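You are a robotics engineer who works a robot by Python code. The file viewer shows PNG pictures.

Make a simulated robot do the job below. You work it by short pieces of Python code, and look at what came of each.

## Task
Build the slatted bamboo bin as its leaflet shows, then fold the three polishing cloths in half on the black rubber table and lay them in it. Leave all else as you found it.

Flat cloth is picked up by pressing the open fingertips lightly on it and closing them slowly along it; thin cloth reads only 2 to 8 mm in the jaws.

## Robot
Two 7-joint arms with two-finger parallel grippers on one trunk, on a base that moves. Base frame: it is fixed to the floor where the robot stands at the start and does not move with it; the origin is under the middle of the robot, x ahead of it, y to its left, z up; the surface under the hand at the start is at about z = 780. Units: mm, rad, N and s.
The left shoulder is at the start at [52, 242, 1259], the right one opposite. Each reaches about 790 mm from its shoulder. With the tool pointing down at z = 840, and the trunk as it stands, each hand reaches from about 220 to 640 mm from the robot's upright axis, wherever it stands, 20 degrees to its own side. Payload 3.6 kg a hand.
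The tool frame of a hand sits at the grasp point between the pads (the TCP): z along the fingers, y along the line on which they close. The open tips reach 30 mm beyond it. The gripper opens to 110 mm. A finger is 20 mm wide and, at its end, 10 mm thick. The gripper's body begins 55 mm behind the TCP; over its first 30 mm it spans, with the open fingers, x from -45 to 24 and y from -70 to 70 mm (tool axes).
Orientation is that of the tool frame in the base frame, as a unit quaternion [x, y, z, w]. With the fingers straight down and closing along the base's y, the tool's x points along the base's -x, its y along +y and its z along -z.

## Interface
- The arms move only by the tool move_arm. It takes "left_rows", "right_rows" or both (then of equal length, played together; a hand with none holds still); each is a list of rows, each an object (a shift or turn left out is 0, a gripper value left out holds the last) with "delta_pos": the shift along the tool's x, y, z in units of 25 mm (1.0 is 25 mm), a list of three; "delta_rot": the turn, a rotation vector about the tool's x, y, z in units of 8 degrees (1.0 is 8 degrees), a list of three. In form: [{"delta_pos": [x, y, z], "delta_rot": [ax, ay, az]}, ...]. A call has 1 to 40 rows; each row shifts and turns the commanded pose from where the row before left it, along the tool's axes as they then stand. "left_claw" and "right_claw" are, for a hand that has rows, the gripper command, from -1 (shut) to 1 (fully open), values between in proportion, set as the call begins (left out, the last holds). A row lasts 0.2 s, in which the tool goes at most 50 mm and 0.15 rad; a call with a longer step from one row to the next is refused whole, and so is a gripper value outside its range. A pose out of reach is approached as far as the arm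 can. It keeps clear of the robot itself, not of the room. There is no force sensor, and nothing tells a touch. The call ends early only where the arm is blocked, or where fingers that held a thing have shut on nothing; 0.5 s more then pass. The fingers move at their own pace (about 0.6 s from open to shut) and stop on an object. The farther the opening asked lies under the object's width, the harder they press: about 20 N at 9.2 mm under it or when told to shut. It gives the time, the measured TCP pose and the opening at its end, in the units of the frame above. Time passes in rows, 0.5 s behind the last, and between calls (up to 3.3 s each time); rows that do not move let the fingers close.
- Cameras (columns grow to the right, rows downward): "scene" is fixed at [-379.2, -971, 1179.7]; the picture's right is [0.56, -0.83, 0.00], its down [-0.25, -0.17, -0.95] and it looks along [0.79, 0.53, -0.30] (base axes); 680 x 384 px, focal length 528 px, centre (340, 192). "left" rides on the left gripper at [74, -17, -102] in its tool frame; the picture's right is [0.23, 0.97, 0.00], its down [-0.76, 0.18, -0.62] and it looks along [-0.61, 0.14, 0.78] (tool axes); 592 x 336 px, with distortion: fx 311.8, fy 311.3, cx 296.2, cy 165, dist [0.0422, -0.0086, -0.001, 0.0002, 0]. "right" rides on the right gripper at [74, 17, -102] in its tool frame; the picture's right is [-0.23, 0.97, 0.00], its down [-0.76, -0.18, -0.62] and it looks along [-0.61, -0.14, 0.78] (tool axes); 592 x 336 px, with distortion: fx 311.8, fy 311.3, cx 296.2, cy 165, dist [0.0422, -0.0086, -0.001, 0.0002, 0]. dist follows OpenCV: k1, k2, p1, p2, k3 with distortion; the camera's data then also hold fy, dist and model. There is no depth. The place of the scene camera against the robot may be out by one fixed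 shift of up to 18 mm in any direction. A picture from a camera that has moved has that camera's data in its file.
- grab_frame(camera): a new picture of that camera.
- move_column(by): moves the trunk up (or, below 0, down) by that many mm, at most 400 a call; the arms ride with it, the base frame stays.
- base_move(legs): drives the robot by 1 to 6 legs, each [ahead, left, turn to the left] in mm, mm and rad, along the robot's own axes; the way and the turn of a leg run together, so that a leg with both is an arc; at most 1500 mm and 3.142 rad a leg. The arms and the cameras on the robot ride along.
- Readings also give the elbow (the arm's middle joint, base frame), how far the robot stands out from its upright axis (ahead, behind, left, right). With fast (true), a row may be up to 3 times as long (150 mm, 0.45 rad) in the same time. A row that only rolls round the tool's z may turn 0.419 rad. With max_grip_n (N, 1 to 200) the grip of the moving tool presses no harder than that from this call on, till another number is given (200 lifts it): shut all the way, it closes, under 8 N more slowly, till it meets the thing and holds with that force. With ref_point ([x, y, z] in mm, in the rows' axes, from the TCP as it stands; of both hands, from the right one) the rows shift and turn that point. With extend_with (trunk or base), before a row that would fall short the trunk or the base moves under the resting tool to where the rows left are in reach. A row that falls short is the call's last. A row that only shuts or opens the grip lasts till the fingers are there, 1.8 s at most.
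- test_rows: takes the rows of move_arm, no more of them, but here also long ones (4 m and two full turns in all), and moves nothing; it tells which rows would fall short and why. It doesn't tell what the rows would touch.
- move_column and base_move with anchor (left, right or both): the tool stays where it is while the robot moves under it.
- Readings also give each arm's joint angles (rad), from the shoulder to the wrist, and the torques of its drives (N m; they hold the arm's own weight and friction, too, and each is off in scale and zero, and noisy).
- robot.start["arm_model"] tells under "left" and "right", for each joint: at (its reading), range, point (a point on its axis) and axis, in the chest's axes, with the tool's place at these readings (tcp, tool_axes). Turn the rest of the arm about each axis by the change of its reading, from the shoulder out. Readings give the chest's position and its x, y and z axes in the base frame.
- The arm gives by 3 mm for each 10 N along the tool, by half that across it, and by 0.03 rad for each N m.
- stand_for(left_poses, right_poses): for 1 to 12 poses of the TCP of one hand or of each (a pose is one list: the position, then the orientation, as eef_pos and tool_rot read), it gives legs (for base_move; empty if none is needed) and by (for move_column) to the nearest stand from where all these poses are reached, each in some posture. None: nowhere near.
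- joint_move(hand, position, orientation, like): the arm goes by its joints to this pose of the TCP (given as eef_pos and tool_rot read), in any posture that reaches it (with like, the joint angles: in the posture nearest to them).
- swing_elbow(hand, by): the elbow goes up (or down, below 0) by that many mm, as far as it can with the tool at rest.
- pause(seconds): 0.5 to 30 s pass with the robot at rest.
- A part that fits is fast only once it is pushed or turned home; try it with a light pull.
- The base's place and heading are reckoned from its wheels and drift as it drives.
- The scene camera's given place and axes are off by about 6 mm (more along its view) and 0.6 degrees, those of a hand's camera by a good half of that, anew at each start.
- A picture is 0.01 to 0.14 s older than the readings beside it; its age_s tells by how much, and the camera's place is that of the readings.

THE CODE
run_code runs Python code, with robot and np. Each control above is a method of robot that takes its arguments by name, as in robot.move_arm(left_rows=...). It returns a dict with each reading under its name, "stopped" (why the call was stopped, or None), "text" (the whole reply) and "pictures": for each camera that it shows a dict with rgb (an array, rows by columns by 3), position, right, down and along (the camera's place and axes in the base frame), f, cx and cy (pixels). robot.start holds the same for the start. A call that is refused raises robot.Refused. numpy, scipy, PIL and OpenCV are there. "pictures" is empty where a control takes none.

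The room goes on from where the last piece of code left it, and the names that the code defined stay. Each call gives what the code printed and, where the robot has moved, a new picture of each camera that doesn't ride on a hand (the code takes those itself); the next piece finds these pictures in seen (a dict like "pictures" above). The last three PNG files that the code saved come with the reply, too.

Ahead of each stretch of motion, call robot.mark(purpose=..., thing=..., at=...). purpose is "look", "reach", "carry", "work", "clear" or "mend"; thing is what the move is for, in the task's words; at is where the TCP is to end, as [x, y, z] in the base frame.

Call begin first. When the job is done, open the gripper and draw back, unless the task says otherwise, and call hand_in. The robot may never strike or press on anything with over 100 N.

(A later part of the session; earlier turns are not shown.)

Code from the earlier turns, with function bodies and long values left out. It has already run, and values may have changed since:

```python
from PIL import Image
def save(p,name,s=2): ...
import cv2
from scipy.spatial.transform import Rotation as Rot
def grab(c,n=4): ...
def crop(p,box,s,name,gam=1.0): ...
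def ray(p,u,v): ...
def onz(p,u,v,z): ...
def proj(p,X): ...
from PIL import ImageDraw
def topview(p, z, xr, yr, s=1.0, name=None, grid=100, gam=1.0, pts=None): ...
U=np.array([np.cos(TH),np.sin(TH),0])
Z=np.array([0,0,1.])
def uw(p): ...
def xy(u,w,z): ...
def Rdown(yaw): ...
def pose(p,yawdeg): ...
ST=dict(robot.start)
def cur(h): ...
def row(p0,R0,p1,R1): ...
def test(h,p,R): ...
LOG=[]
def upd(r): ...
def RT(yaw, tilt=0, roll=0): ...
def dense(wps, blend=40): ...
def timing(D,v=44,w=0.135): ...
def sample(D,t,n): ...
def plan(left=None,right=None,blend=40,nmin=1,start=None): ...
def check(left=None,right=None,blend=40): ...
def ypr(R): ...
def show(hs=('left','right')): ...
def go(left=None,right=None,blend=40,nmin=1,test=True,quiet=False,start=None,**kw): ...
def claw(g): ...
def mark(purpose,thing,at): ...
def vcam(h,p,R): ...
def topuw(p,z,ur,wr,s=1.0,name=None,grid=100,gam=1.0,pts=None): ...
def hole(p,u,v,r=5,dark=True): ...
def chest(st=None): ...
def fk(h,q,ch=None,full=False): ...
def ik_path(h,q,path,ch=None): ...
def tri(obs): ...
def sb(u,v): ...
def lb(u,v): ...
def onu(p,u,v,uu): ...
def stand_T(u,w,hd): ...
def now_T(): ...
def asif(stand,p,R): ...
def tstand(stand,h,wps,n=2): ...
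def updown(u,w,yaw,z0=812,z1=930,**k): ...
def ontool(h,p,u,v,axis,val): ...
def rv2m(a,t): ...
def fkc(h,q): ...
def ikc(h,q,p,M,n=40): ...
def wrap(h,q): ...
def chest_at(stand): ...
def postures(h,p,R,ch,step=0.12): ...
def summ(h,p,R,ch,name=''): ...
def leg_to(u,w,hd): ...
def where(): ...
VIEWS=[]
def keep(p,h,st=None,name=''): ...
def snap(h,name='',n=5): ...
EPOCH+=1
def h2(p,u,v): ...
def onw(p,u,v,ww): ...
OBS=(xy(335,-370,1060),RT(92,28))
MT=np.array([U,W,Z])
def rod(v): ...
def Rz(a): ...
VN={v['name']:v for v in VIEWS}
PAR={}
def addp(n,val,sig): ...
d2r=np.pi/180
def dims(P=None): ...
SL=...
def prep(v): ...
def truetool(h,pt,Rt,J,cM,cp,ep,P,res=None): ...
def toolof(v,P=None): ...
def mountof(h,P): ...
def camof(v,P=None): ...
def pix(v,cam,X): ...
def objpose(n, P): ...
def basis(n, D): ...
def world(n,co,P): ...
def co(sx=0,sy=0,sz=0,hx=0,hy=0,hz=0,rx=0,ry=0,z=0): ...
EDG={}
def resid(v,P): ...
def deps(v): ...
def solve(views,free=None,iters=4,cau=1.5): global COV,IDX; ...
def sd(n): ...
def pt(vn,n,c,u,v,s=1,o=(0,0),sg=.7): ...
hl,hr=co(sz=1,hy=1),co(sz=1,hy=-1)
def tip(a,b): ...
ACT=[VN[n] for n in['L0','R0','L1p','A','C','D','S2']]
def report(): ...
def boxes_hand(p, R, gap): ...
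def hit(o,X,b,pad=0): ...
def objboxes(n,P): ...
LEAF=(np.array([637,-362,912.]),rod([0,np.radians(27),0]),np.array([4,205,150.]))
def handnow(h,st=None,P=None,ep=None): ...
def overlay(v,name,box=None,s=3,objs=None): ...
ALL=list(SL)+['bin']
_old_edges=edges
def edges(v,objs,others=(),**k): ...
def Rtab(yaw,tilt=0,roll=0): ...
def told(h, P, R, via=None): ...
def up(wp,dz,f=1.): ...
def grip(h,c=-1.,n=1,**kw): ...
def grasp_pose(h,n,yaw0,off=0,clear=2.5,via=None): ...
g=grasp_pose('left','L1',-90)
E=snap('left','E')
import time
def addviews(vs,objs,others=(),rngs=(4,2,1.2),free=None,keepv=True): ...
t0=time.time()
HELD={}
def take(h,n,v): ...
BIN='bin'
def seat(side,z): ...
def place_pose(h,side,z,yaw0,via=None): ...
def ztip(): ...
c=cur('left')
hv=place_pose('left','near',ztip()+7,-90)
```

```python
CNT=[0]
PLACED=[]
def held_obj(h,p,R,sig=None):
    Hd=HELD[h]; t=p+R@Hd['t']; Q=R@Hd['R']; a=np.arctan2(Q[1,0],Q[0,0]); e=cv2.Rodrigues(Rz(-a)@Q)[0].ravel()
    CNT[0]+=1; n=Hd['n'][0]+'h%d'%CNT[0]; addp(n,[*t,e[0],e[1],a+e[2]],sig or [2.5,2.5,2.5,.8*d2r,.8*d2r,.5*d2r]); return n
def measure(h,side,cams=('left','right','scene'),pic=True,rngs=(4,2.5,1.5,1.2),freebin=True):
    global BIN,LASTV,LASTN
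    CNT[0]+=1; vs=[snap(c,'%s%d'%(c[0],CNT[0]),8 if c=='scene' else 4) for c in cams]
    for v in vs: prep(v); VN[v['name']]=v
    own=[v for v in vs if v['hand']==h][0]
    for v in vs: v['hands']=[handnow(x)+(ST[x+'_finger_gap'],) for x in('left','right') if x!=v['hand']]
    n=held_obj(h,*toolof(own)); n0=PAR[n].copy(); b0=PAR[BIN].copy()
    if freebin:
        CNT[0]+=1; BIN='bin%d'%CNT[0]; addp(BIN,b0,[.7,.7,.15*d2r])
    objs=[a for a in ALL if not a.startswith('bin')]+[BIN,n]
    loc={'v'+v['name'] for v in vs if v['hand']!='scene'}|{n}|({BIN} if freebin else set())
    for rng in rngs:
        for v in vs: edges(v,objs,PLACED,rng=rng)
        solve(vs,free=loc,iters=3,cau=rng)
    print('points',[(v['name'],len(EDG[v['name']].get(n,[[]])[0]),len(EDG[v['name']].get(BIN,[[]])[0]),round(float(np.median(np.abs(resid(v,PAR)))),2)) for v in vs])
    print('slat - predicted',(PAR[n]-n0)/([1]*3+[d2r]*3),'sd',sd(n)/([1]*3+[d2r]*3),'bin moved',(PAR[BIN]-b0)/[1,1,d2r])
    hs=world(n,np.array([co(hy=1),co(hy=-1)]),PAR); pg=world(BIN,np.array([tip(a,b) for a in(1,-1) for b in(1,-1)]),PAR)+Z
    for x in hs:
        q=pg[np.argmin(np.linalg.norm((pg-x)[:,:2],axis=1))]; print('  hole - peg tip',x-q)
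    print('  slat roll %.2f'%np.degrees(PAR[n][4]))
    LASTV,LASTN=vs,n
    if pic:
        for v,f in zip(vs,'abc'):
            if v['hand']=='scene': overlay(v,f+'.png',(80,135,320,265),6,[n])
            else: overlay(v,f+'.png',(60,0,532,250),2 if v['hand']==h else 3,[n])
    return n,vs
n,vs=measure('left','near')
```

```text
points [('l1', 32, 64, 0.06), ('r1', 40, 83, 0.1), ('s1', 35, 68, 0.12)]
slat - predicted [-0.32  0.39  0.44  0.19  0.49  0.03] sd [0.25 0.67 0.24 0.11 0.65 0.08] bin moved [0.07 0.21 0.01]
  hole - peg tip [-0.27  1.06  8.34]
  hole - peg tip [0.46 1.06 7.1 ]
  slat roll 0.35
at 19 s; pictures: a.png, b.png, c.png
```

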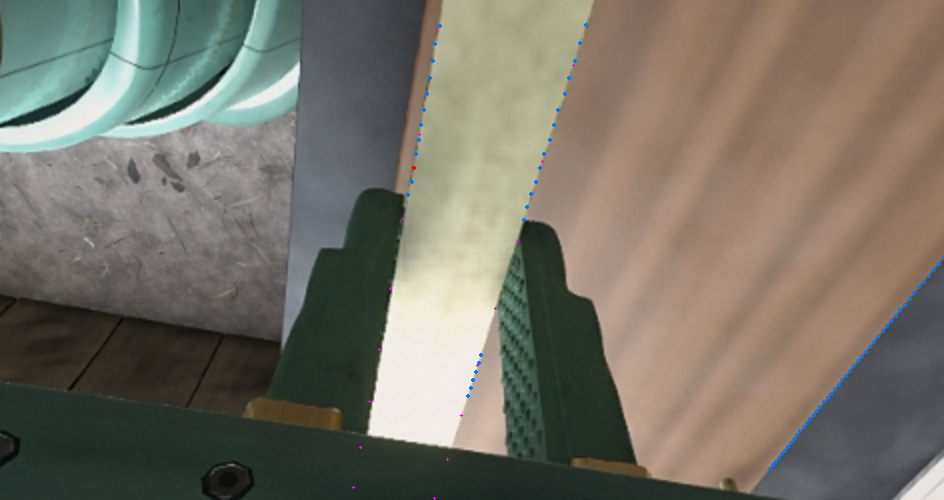

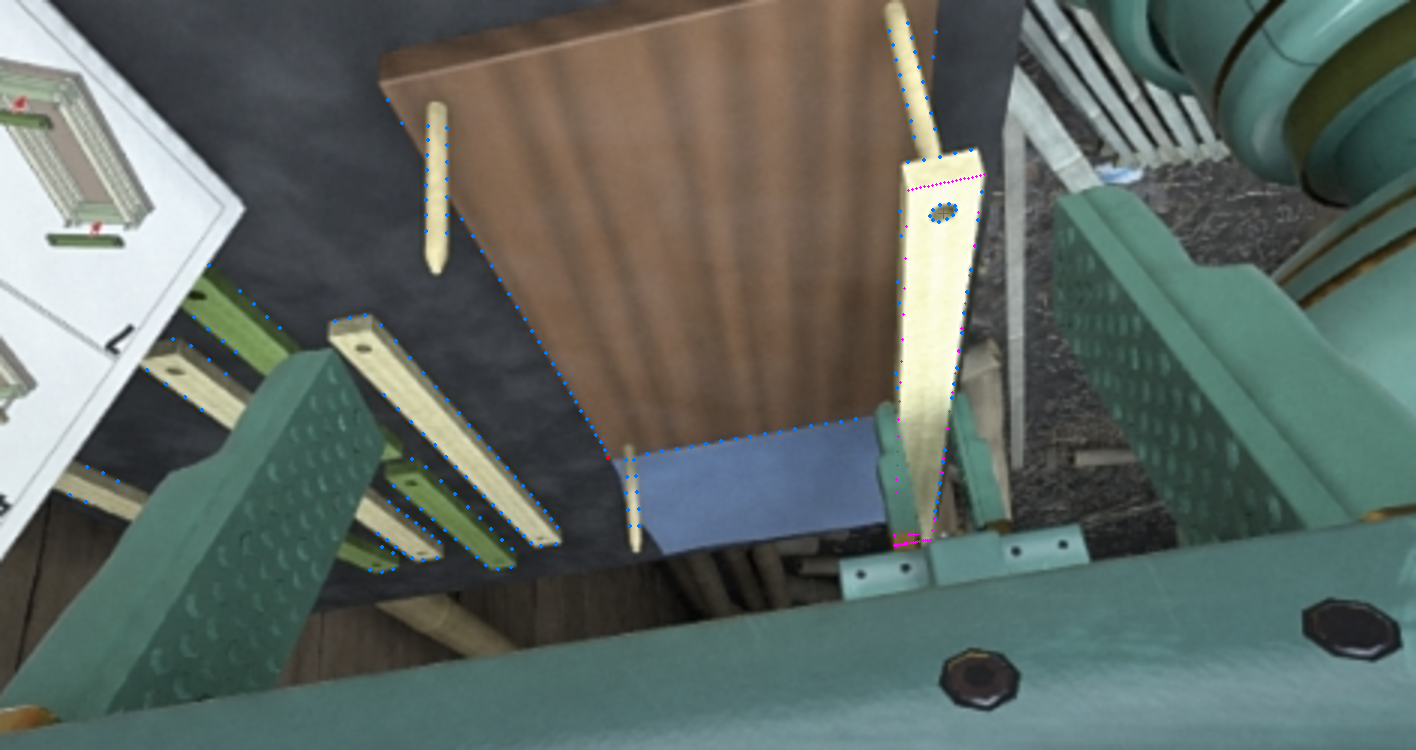

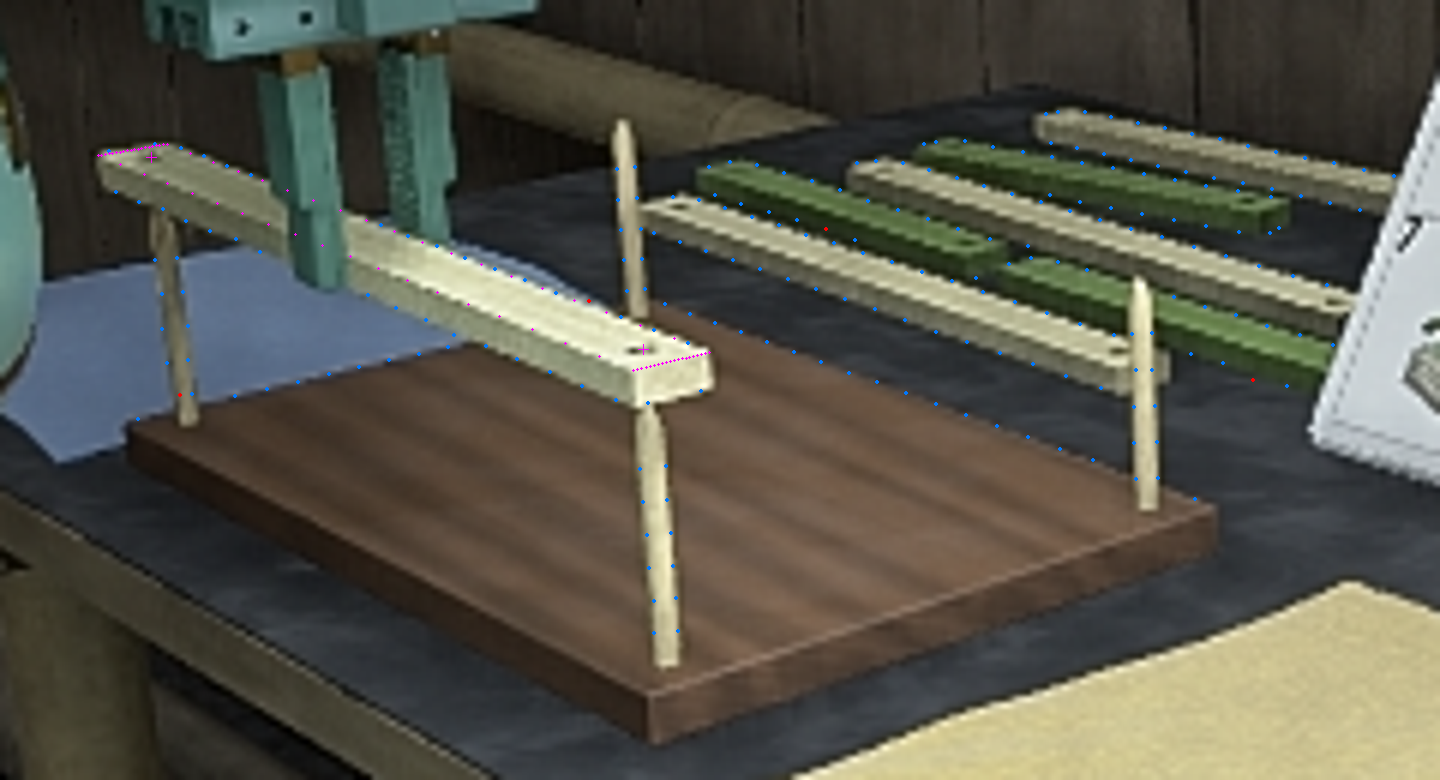

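```python
def refine(h,n,vs):
    # express the measured slat in the frame of the modelled hand, so that the measured offset is what gets corrected
    p,R=handnow(h); t,Q=objpose(n,PAR); Hd=HELD[h]
    e=cv2.Rodrigues((R@Hd['R']).T@Q)[0].ravel(); e[1]*=0.3
    Hd['t']=R.T@(t-p); Hd['R']=Hd['R']@rod(e)
refine('left',n,vs)
a=place_pose('left','near',ztip()+1,-90); b=place_pose('left','near',ztip()-24,-90); print(uw(a[0]),uw(b[0]),ypr(b[1]))
mark('work','long slat',place_pose('left','near',dims()['zt']+dims()['tb'],-90)[0])
print(ST['left_joint torques'])
r=go(left=[up(a,0,.25),up(b,0,.25)],blend=3)
print(ST['left_joint torques'])
n,vs=measure('left','near')
```

```text
[259.56 -35.16 913.66] [259.67 -35.12 888.65] yaw -90.01 tilt -0.17 roll -0.45
[8.65, -0.08, 4.46, 3.81, -0.18, 0.05, -0.19]
rows 3 t 20.7
left uw [259.26 -35.2  888.2 ] yaw -90.04 tilt -0.17 roll -0.15 gap 25.2 elbow [ 315.95  244.66 1035.9 ] q [0.635, 0.642, -1.274, 2.325, 1.538, -2.26, 1.084]
   err [-0.41 -0.08 -0.45] [0.05, 0.3, -0.04]
[7.68, -0.37, 3.92, 4.2, -0.18, 0.06, -0.15]
points [('l4', 32, 43, 0.21), ('r4', 26, 75, 0.1), ('s4', 32, 60, 0.12)]
slat - predicted [ 0.25 -0.47 -0.17  0.17 -0.22 -0.02] sd [0.25 0.69 0.27 0.12 0.57 0.09] bin moved [-0.1  -0.2   0.03]
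  hole - peg tip [ -0.03  -0.05 -24.22]
  hole - peg tip [ -0.5   -0.05 -25.27]
  slat roll 0.10
at 21 s; pictures: scene, a.png, b.png, c.png
```

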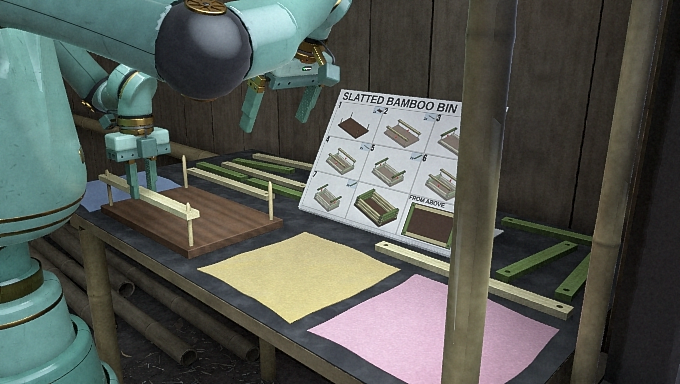

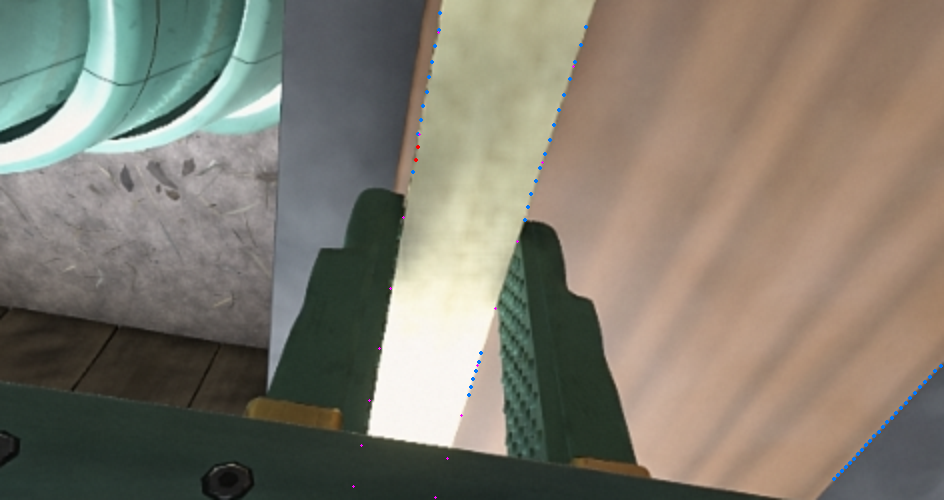

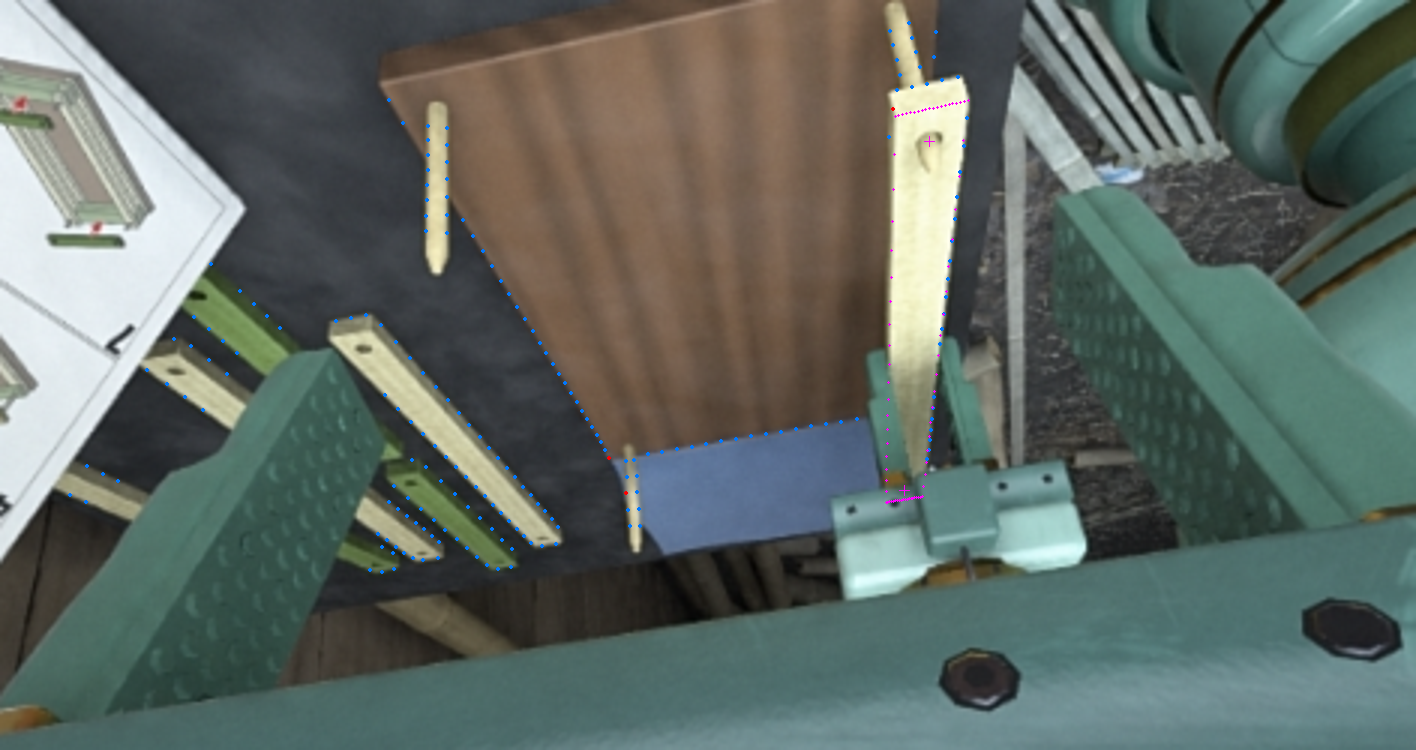

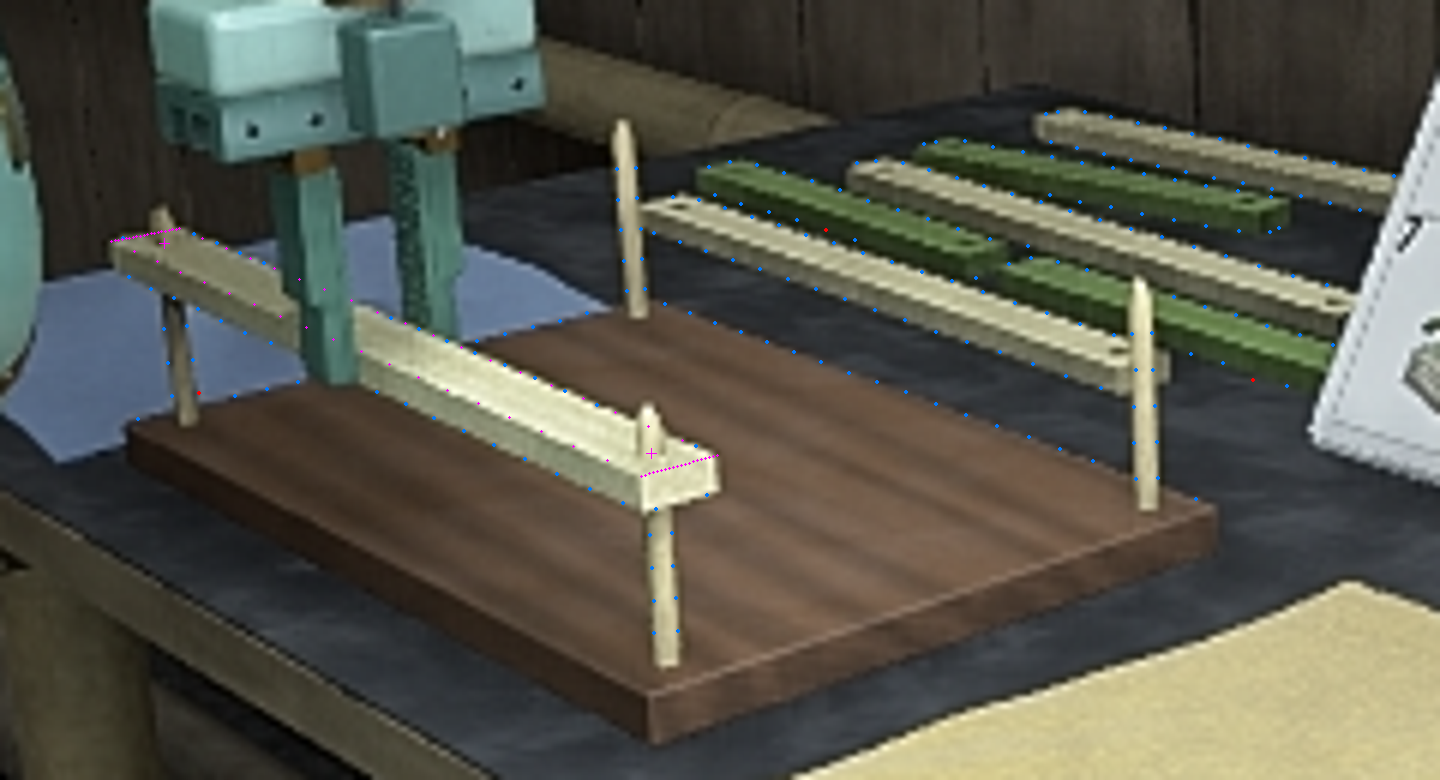

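```python
def zseat(k): D=dims(); return D['zt']+D['tb']+k*TS
TS=11.8
b=place_pose('left','near',zseat(0)-2,-90)
r=go(left=[up(b,14,.5),up(b,0,.2)],blend=3)
print(ST['left_joint torques'])
n,vs=measure('left','near'); print('slat z',PAR[n][2],'seat',zseat(0))
```

```text
rows 4 t 21.8
left uw [260.12 -35.47 830.2 ] yaw -90.13 tilt -0.14 roll -0.72 gap 25.2 elbow [ 288.56  252.38 1017.  ] q [0.51, 0.628, -1.272, 2.173, 1.262, -2.054, 0.85]
   err [ 0.31 -0.15  2.3 ] [-0.11, -0.26, -0.16]
[5.67, -0.08, 2.27, 2.86, -0.06, 0.09, -0.11]
points [('l7', 21, 20, 0.18), ('r7', 17, 74, 0.11), ('s7', 30, 60, 0.11)]
slat - predicted [ 0.25 -1.06  0.41  0.06  0.36 -0.05] sd [0.26 0.81 0.35 0.15 0.73 0.1 ] bin moved [-0.22 -0.25 -0.01]
  hole - peg tip [  1.31  -0.86 -82.29]
  hole - peg tip [  0.52  -0.86 -82.06]
  slat roll 0.13
slat z 797.2279946206853 seat 796.6966144759186
at 22 s; pictures: scene, a.png, b.png, c.png
```

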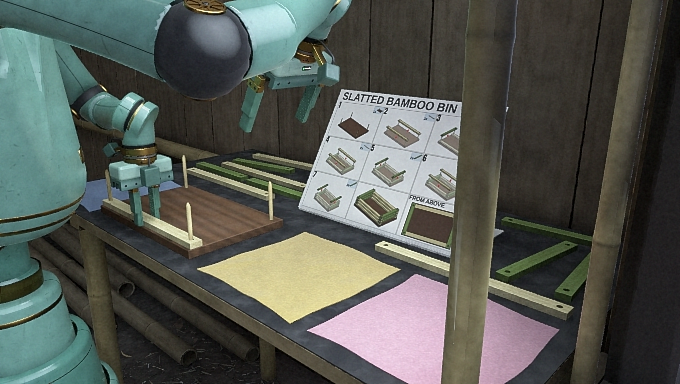

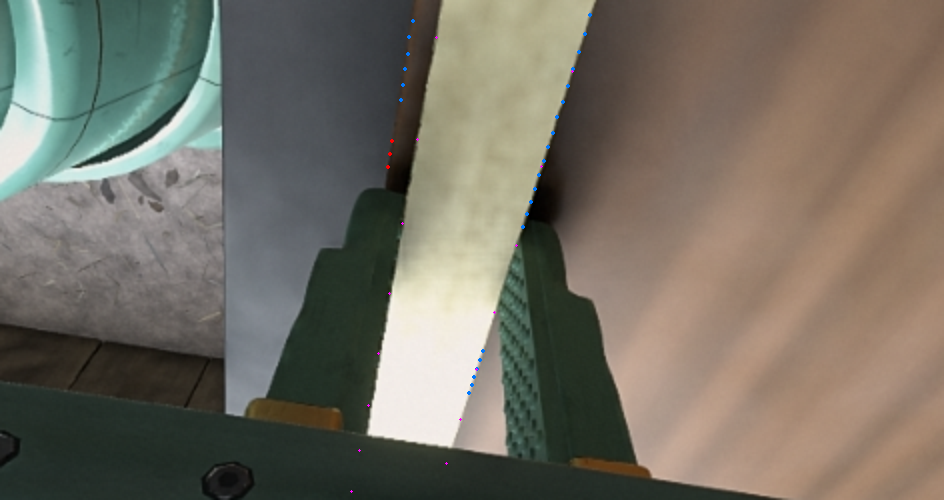

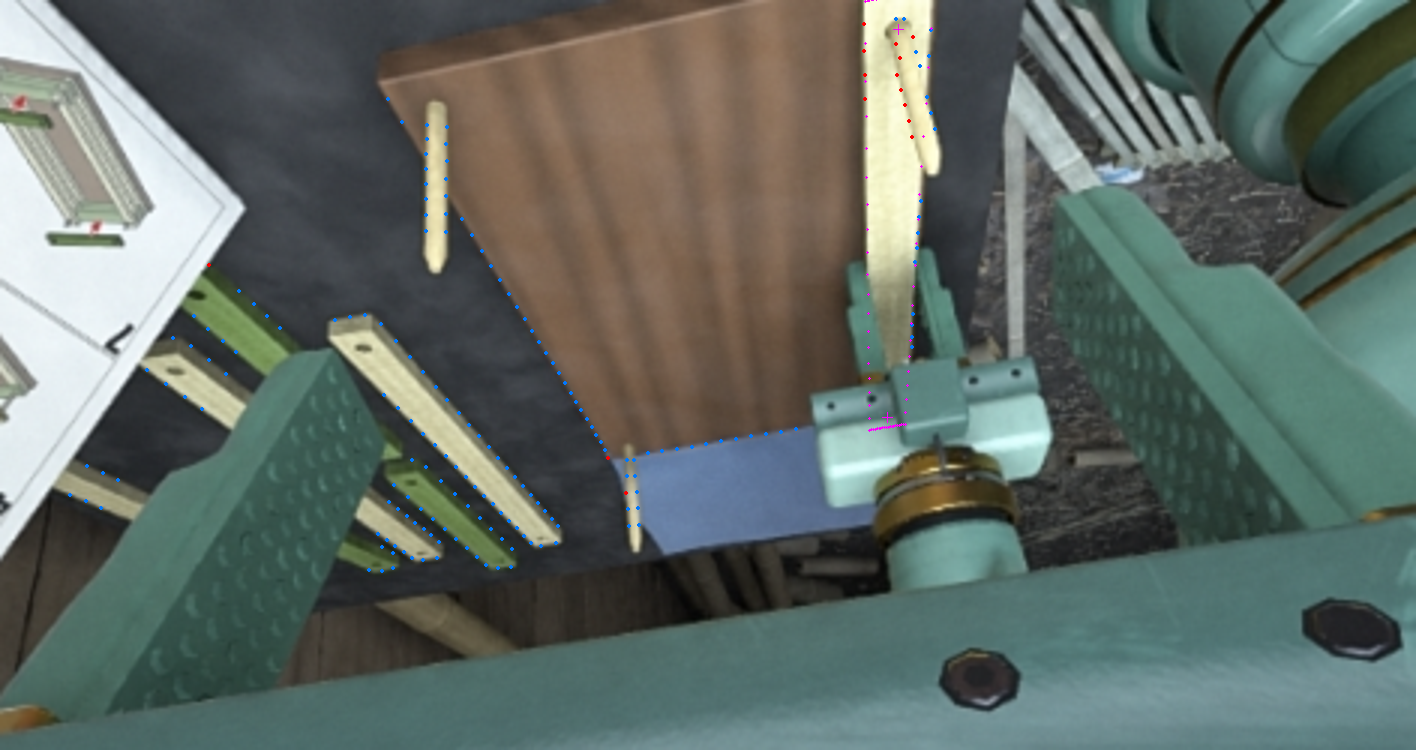

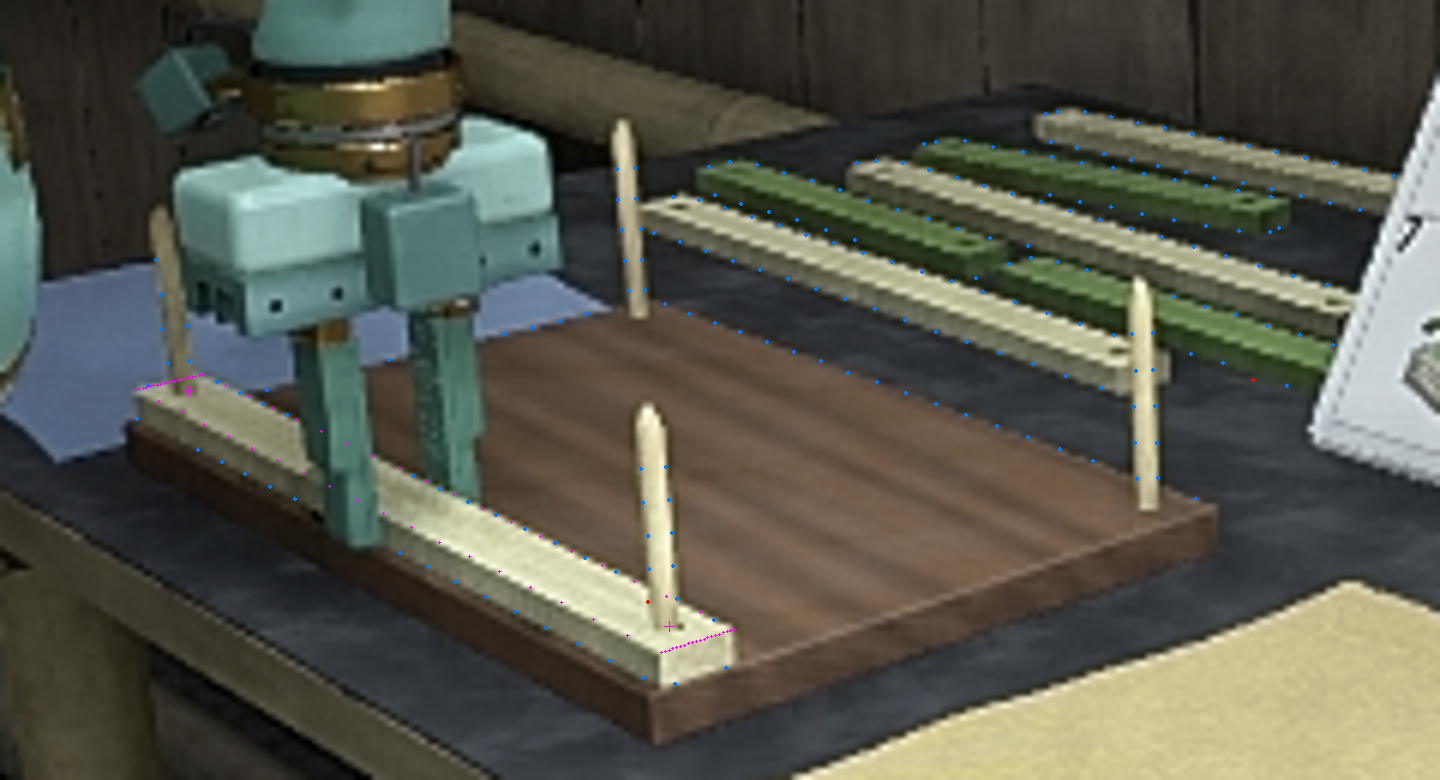

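```python
v_before=vs; z_before=PAR[n][2]
def dz_rows(h,dzs,**kw):
    p,R=cur(h); rows=[dict(delta_pos=list(map(float,R.inv().apply(Z*d)/25)),delta_rot=[0,0,0]) for d in dzs]
    r=upd(robot.move_arm(**{h+'_rows':rows},**kw)); print(r['stopped'],uw(cur(h)[0]),ST[h+'_joint torques'],'gap',ST[h+'_finger_gap']); return r
mark('work','long slat',cur('left')[0])
dz_rows('left',[-3,-3,-2])
n,vs=measure('left','near',pic=False); print('slat z',PAR[n][2],'before',z_before)
def diffim(a,b,box,s,name):
    A_=a['rgb'].astype(float).mean(2);B_=b['rgb'].astype(float).mean(2)
    d=np.clip(128+3*(B_-A_),0,255).astype(np.uint8); im=Image.fromarray(d).crop(box); im.resize((im.width*s,im.height*s),Image.BICUBIC).save(name)
diffim(v_before[2],vs[2],(80,135,320,265),5,'a.png'); diffim(v_before[1],vs[1],(160,0,420,200),4,'b.png')
```

```text
None [260.15 -35.67 829.5 ] [1.93, 0.75, -0.4, -1.87, -0.53, 0.7, -0.27] gap 25.5
points [('l10', 22, 17, 0.13), ('r10', 18, 75, 0.1), ('s10', 30, 60, 0.12)]
slat - predicted [ 0.15 -0.95  1.31  0.07  0.38  0.01] sd [0.27 0.8  0.35 0.15 0.73 0.1 ] bin moved [0.07 0.12 0.01]
  hole - peg tip [  1.23  -0.88 -82.28]
  hole - peg tip [  0.05  -0.88 -81.92]
  slat roll 0.34
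slat z 797.306544420817 before 797.2279946206853
at 23 s; pictures: scene, a.png, b.png
```

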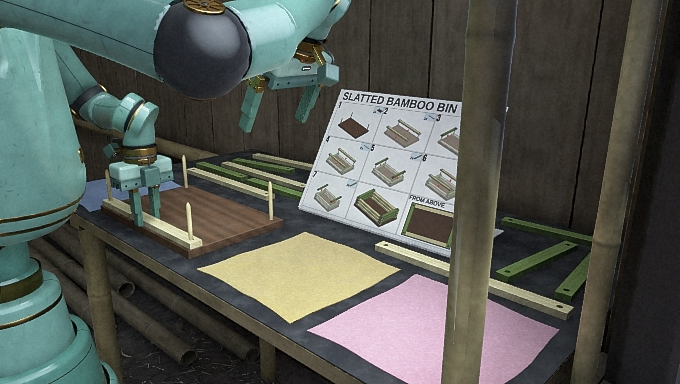

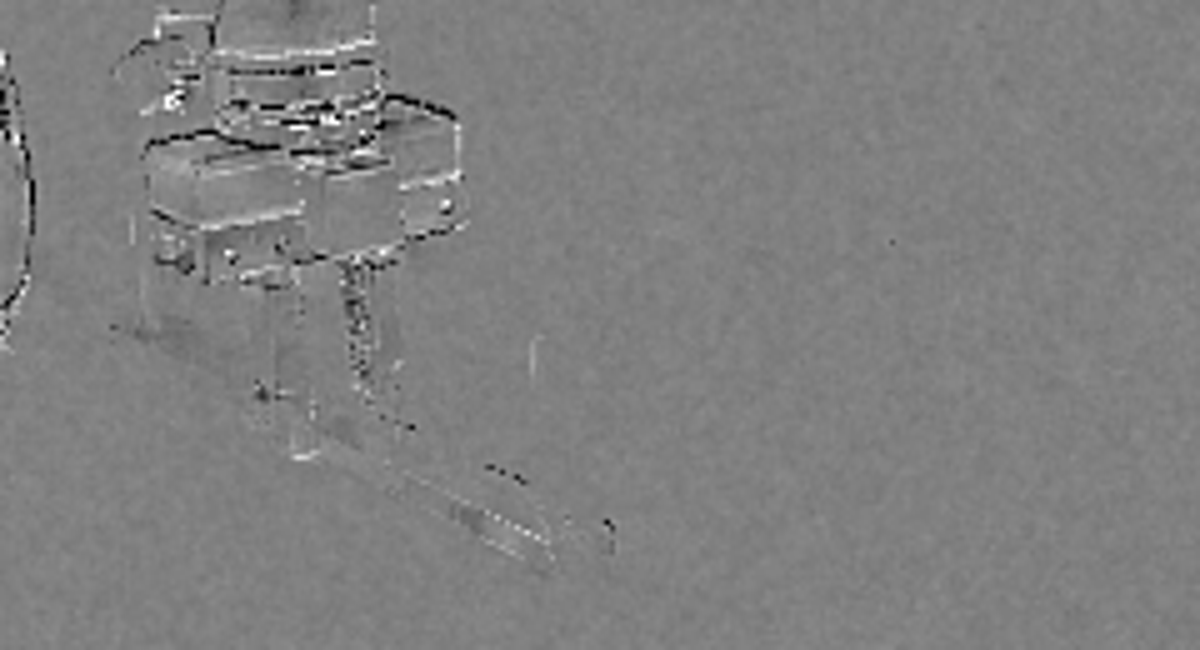

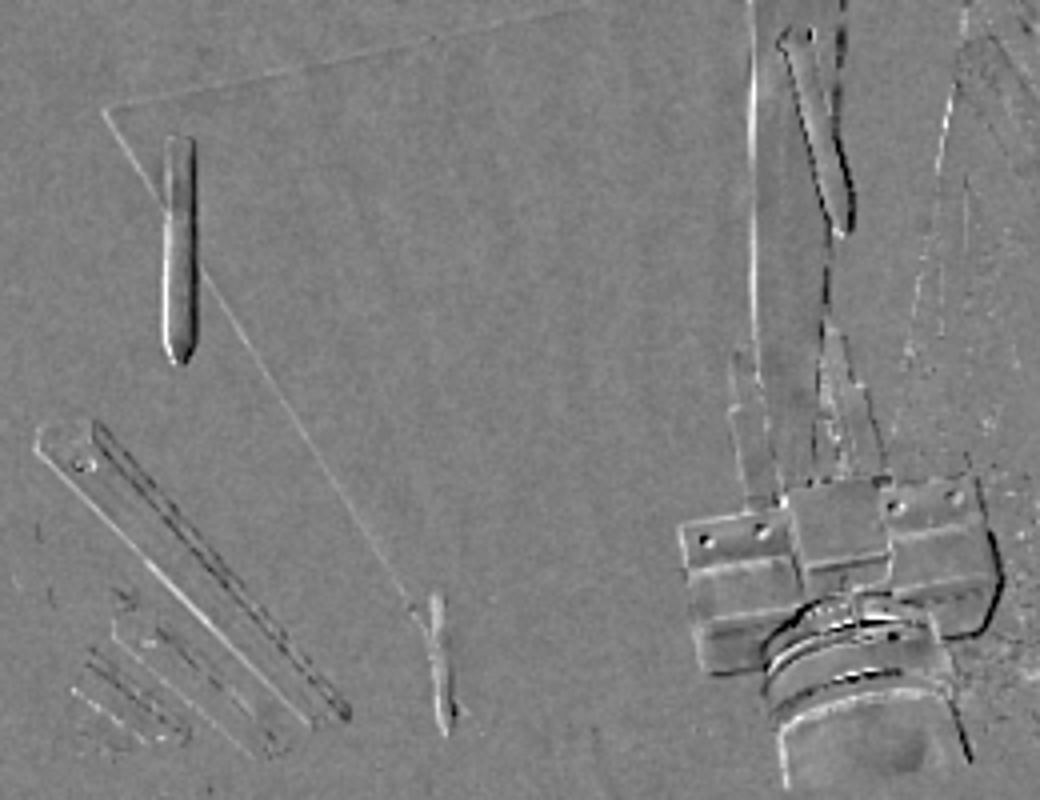

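```python
dz_rows('left',[2.5,2.5])
n,vs=measure('left','near',pic=False); print('slat z',PAR[n][2],'before',z_before)
```

```text
None [260.15 -35.67 829.5 ] [4.62, 0.6, 1.66, 2.06, -0.13, 0.15, -0.14] gap 25.2
points [('l13', 21, 20, 0.1), ('r13', 13, 76, 0.11), ('s13', 29, 60, 0.11)]
slat - predicted [ 0.34 -0.2   1.14  0.17  0.1   0.14] sd [0.27 0.81 0.35 0.16 0.74 0.1 ] bin moved [-0.04 -0.14 -0.02]
  hole - peg tip [  0.92  -0.02 -82.15]
  hole - peg tip [  0.78  -0.02 -82.39]
  slat roll 0.09
slat z 797.1372021739573 before 797.2279946206853
at 23 s; pictures: scene
```

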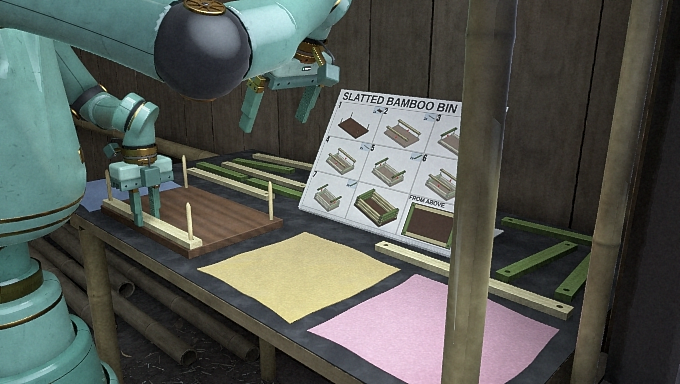

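```python
dz_rows('left',[4,4])
n,vs=measure('left','near',pic=False); print('slat z',PAR[n][2],'before',z_before)
```

```text
None [260.31 -35.44 833.  ] [7.91, -0.73, 3.55, 4.84, -0.09, -0.12, -0.09] gap 25.2
points [('l16', 33, 23, 0.25), ('r16', 22, 76, 0.15), ('s16', 32, 59, 0.11)]
slat - predicted [ 0.31 -0.79  0.92 -0.13  0.21 -0.11] sd [0.21 1.53 0.3  0.14 0.58 0.1 ] bin moved [-0.13 -0.29 -0.  ]
  hole - peg tip [  1.4   -0.02 -79.1 ]
  hole - peg tip [  0.57  -0.02 -79.27]
  slat roll -0.01
slat z 800.2180412449962 before 797.2279946206853
at 24 s; pictures: scene
```

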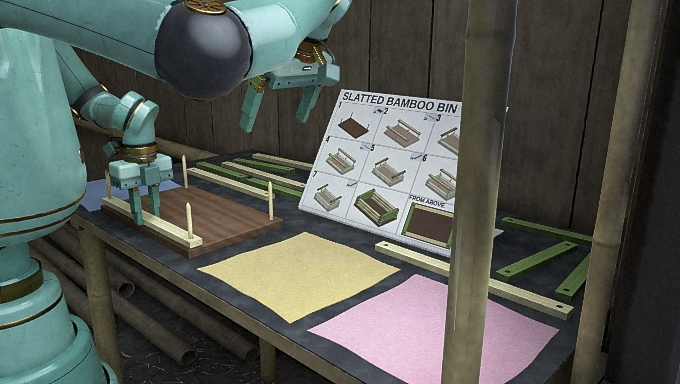

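```python
dz_rows('left',[-5,-7,-7,-6])
n,vs=measure('left','near',pic=False); print('slat z',PAR[n][2],'before',z_before)
zp=cur('left')[0][2]
```

```text
stopped in row 4 (left hand): the arm was blocked; the commanded pose is now the measured one [260.99 -35.83 829.6 ] [7.91, -1.22, 3.91, 4.21, -0.4, 0.35, -0.25] gap 25.2
points [('l19', 21, 21, 0.21), ('r19', 22, 73, 0.11), ('s19', 31, 60, 0.11)]
slat - predicted [ 0.07 -1.32  1.52 -0.15  0.55 -0.05] sd [0.26 0.8  0.34 0.15 0.72 0.1 ] bin moved [0.09 0.02 0.04]
  hole - peg tip [  1.93  -1.11 -82.44]
  hole - peg tip [  0.34  -1.11 -81.39]
  slat roll 0.53
slat z 797.4911795114056 before 797.2279946206853
at 25 s; pictures: scene
```

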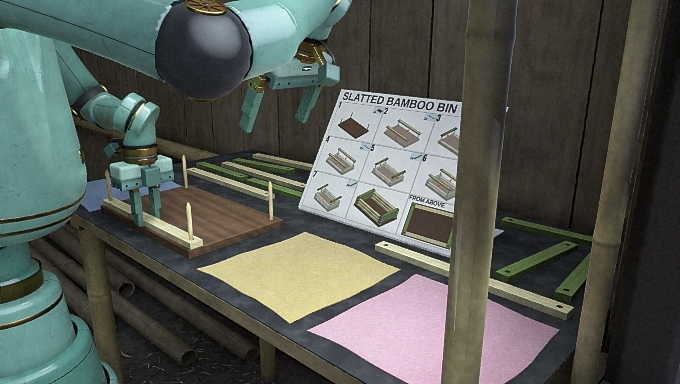

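```python
dz_rows('left',[1.5,1.5])
n,vs=measure('left','near',pic=False); print('slat z',PAR[n][2],'before',z_before)
```

```text
None [261.12 -36.02 831.2 ] [8.97, -0.48, 4.82, 4.84, -0.68, -0.03, -0.21] gap 25.2
points [('l22', 26, 21, 0.24), ('r22', 22, 75, 0.16), ('s22', 32, 60, 0.12)]
slat - predicted [ 0.17 -0.46  0.71 -0.15  0.3  -0.15] sd [0.22 1.54 0.3  0.14 0.6  0.1 ] bin moved [ 0.08 -0.28 -0.  ]
  hole - peg tip [  2.25   0.05 -81.6 ]
  hole - peg tip [  0.59   0.05 -80.1 ]
  slat roll 0.37
slat z 798.5552015717267 before 797.2279946206853
at 26 s; pictures: scene
```

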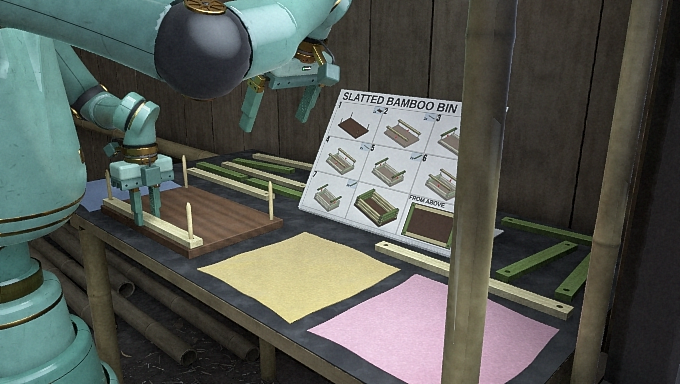

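```python
diffim(VN['s19'],VN['s22'],(90,160,300,270),7,'a.png'); diffim(VN['r19'],VN['r22'],(160,0,420,200),4,'b.png')
crop(VN['s22'],(160,195,220,265),16,'c.png')
```

```text
at 26 s; pictures: a.png, b.png, c.png
```

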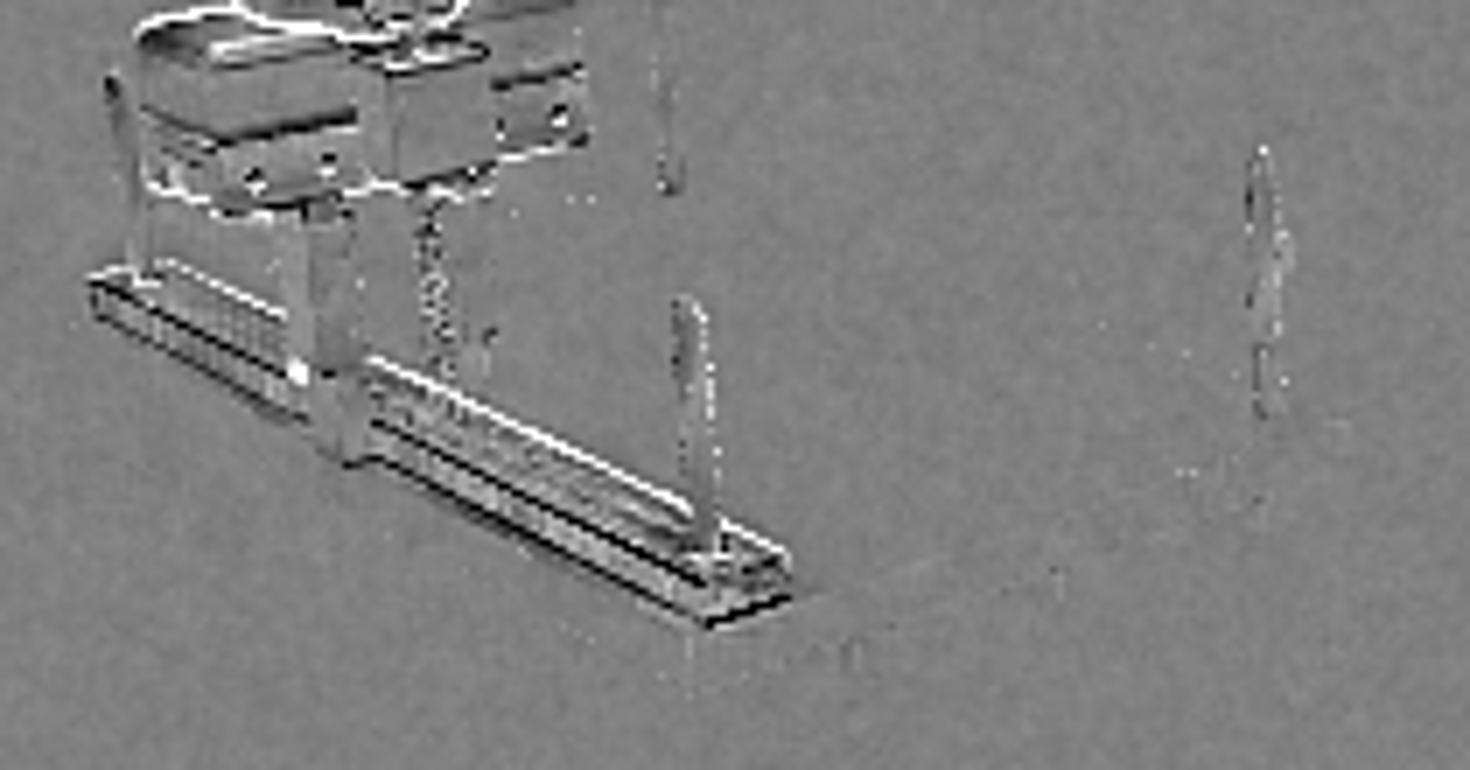

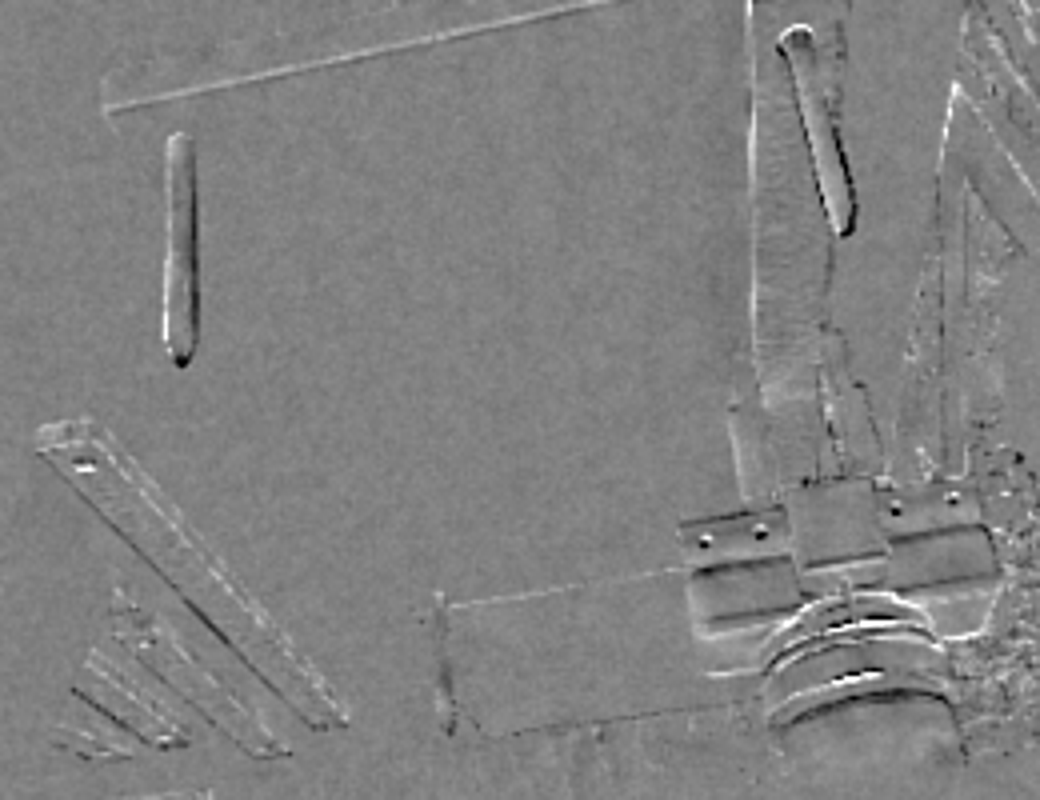

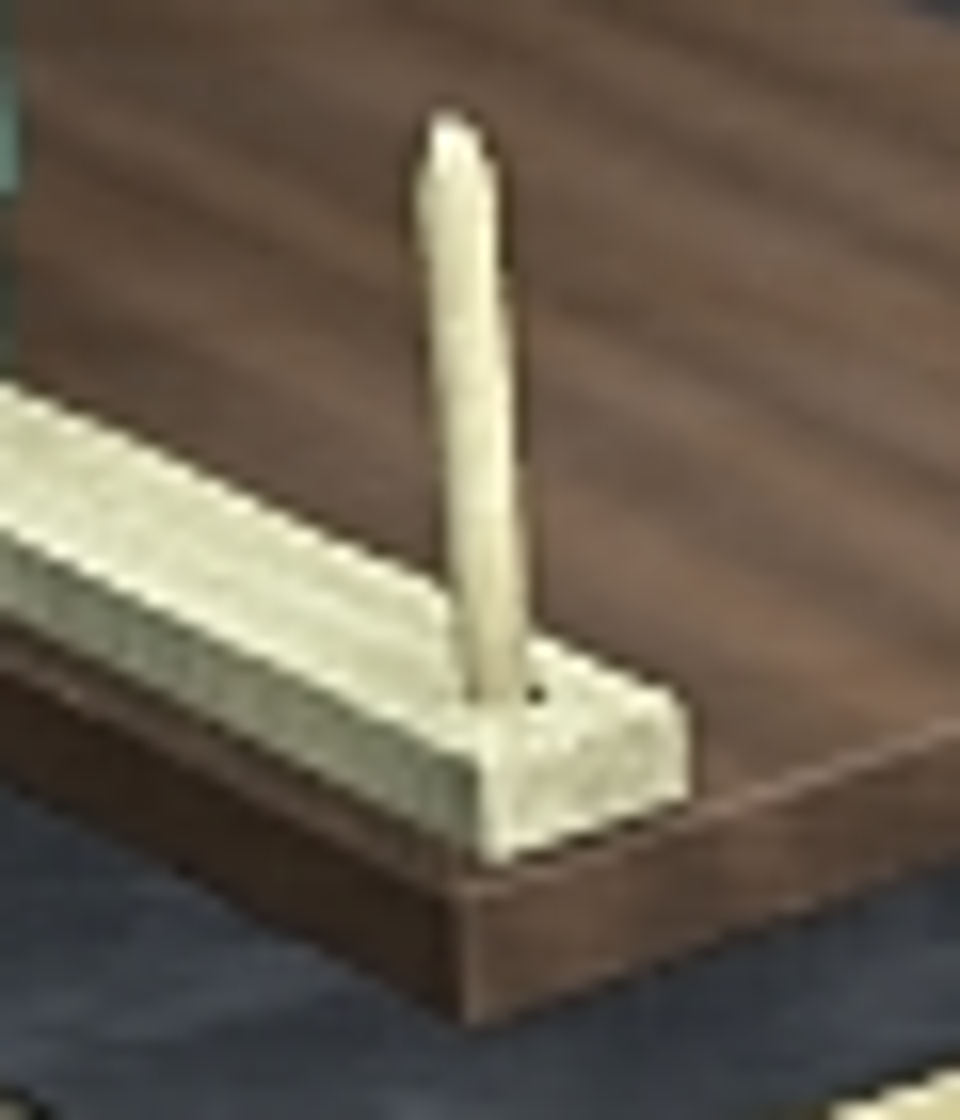

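```python
CMD={}
for e in LOG[::-1]:
    if e.get('stopped'): CMD['left']=(np.array(e['left_eef_pos'])+Z*3,Rot.from_quat(e['left_tool_rot'])); break
CMD['right']=OBS
def cmd(h): return CMD.get(h) or cur(h)
def go(left=None,right=None,blend=40,nmin=1,test=True,quiet=False,**kw):
    rows,paths=plan(left,right,blend,nmin,{h:cmd(h) for h in('left','right')})
    n=len(list(rows.values())[0]); k=int(np.ceil(n/40)); m=int(np.ceil(n/k))
    if test:
        tr=rows if n<=40 else {h+'_rows':[row(*s[a],*s[b]) for a,b in zip(idx[:-1],idx[1:])] for h,s in paths.items() for idx in [np.linspace(0,n,41).round().astype(int)]}
        t=robot.test_rows(**tr)['text']
        if 'every row is in reach' not in t: raise RuntimeError(t)
    for i in range(0,n,m):
        r=upd(robot.move_arm(**{a:b[i:i+m] for a,b in rows.items()},**kw))
        if r['stopped']: break
    for h,s in paths.items(): CMD[h]=None if r['stopped'] else s[-1]
    if not quiet:
        print('rows',n,'t',ST['time_s']); show(paths.keys())
        for h,s in paths.items():
            p,R=cur(h); print('   err',uw(p-s[-1][0]),np.degrees((R*s[-1][1].inv()).as_rotvec()).round(2).tolist(),'tq',ST[h+'_joint torques'])
    if r['stopped']: raise RuntimeError('STOPPED '+r['stopped'])
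    return r
def let_go(h,side,k,thing,gap=46):
    p,R=seat(side,zseat(k)); n=HELD[h]['n']+'p'
    addp(n,[*p,0,0,PAR[BIN][2]+(np.pi/2 if side in('left','right') else 0)],[1,1,1,.01,.01,.01]); PLACED.append(n); del HELD[h]
    mark('clear',thing,cur(h)[0]+Z*100); grip(h,claw(gap))
c=cmd('left'); go(left=[(c[0]-Z*4-U*1.0,c[1],.3)])
let_go('left','near',0,'long slat')
c=cur('left'); g=grasp_pose('left','L2',-90,via=[up(c,110)])
mark('reach','long slat',g[0])
r=go(left=[up(c,115),up(g,125),up(g,35),up(g,0,.5)],blend=45)
E=snap('left','E2'); save(E,'a.png')
```

```text
rows 1 t 26.5
left uw [261.   -35.93 829.4 ] yaw -90.13 tilt -0.04 roll -0.48 gap 25.2 elbow [ 289.63  251.44 1017.9 ] q [0.513, 0.627, -1.272, 2.168, 1.265, -2.047, 0.845]
   err [ 1.02 -0.1   0.8 ] [-0.16, 0.01, 0.07] tq [7.72, -0.66, 3.56, 3.29, -0.44, 0.12, -0.26]
gap 46.5 None
rows 15 t 30.4
left uw [572.72 125.99 812.5 ] yaw -90.13 tilt -0.09 roll -0.07 gap 46.2 elbow [ 331.63  273.54 1068.1 ] q [0.66, 0.744, -0.712, 1.246, 1.428, -1.686, -0.428]
   err [ 1.17 -0.22 -0.78] [0.14, 0.11, 0.05] tq [11.97, 5.21, 4.69, 2.52, -0.27, 0.03, -0.16]
at 30 s; pictures: scene, a.png
```

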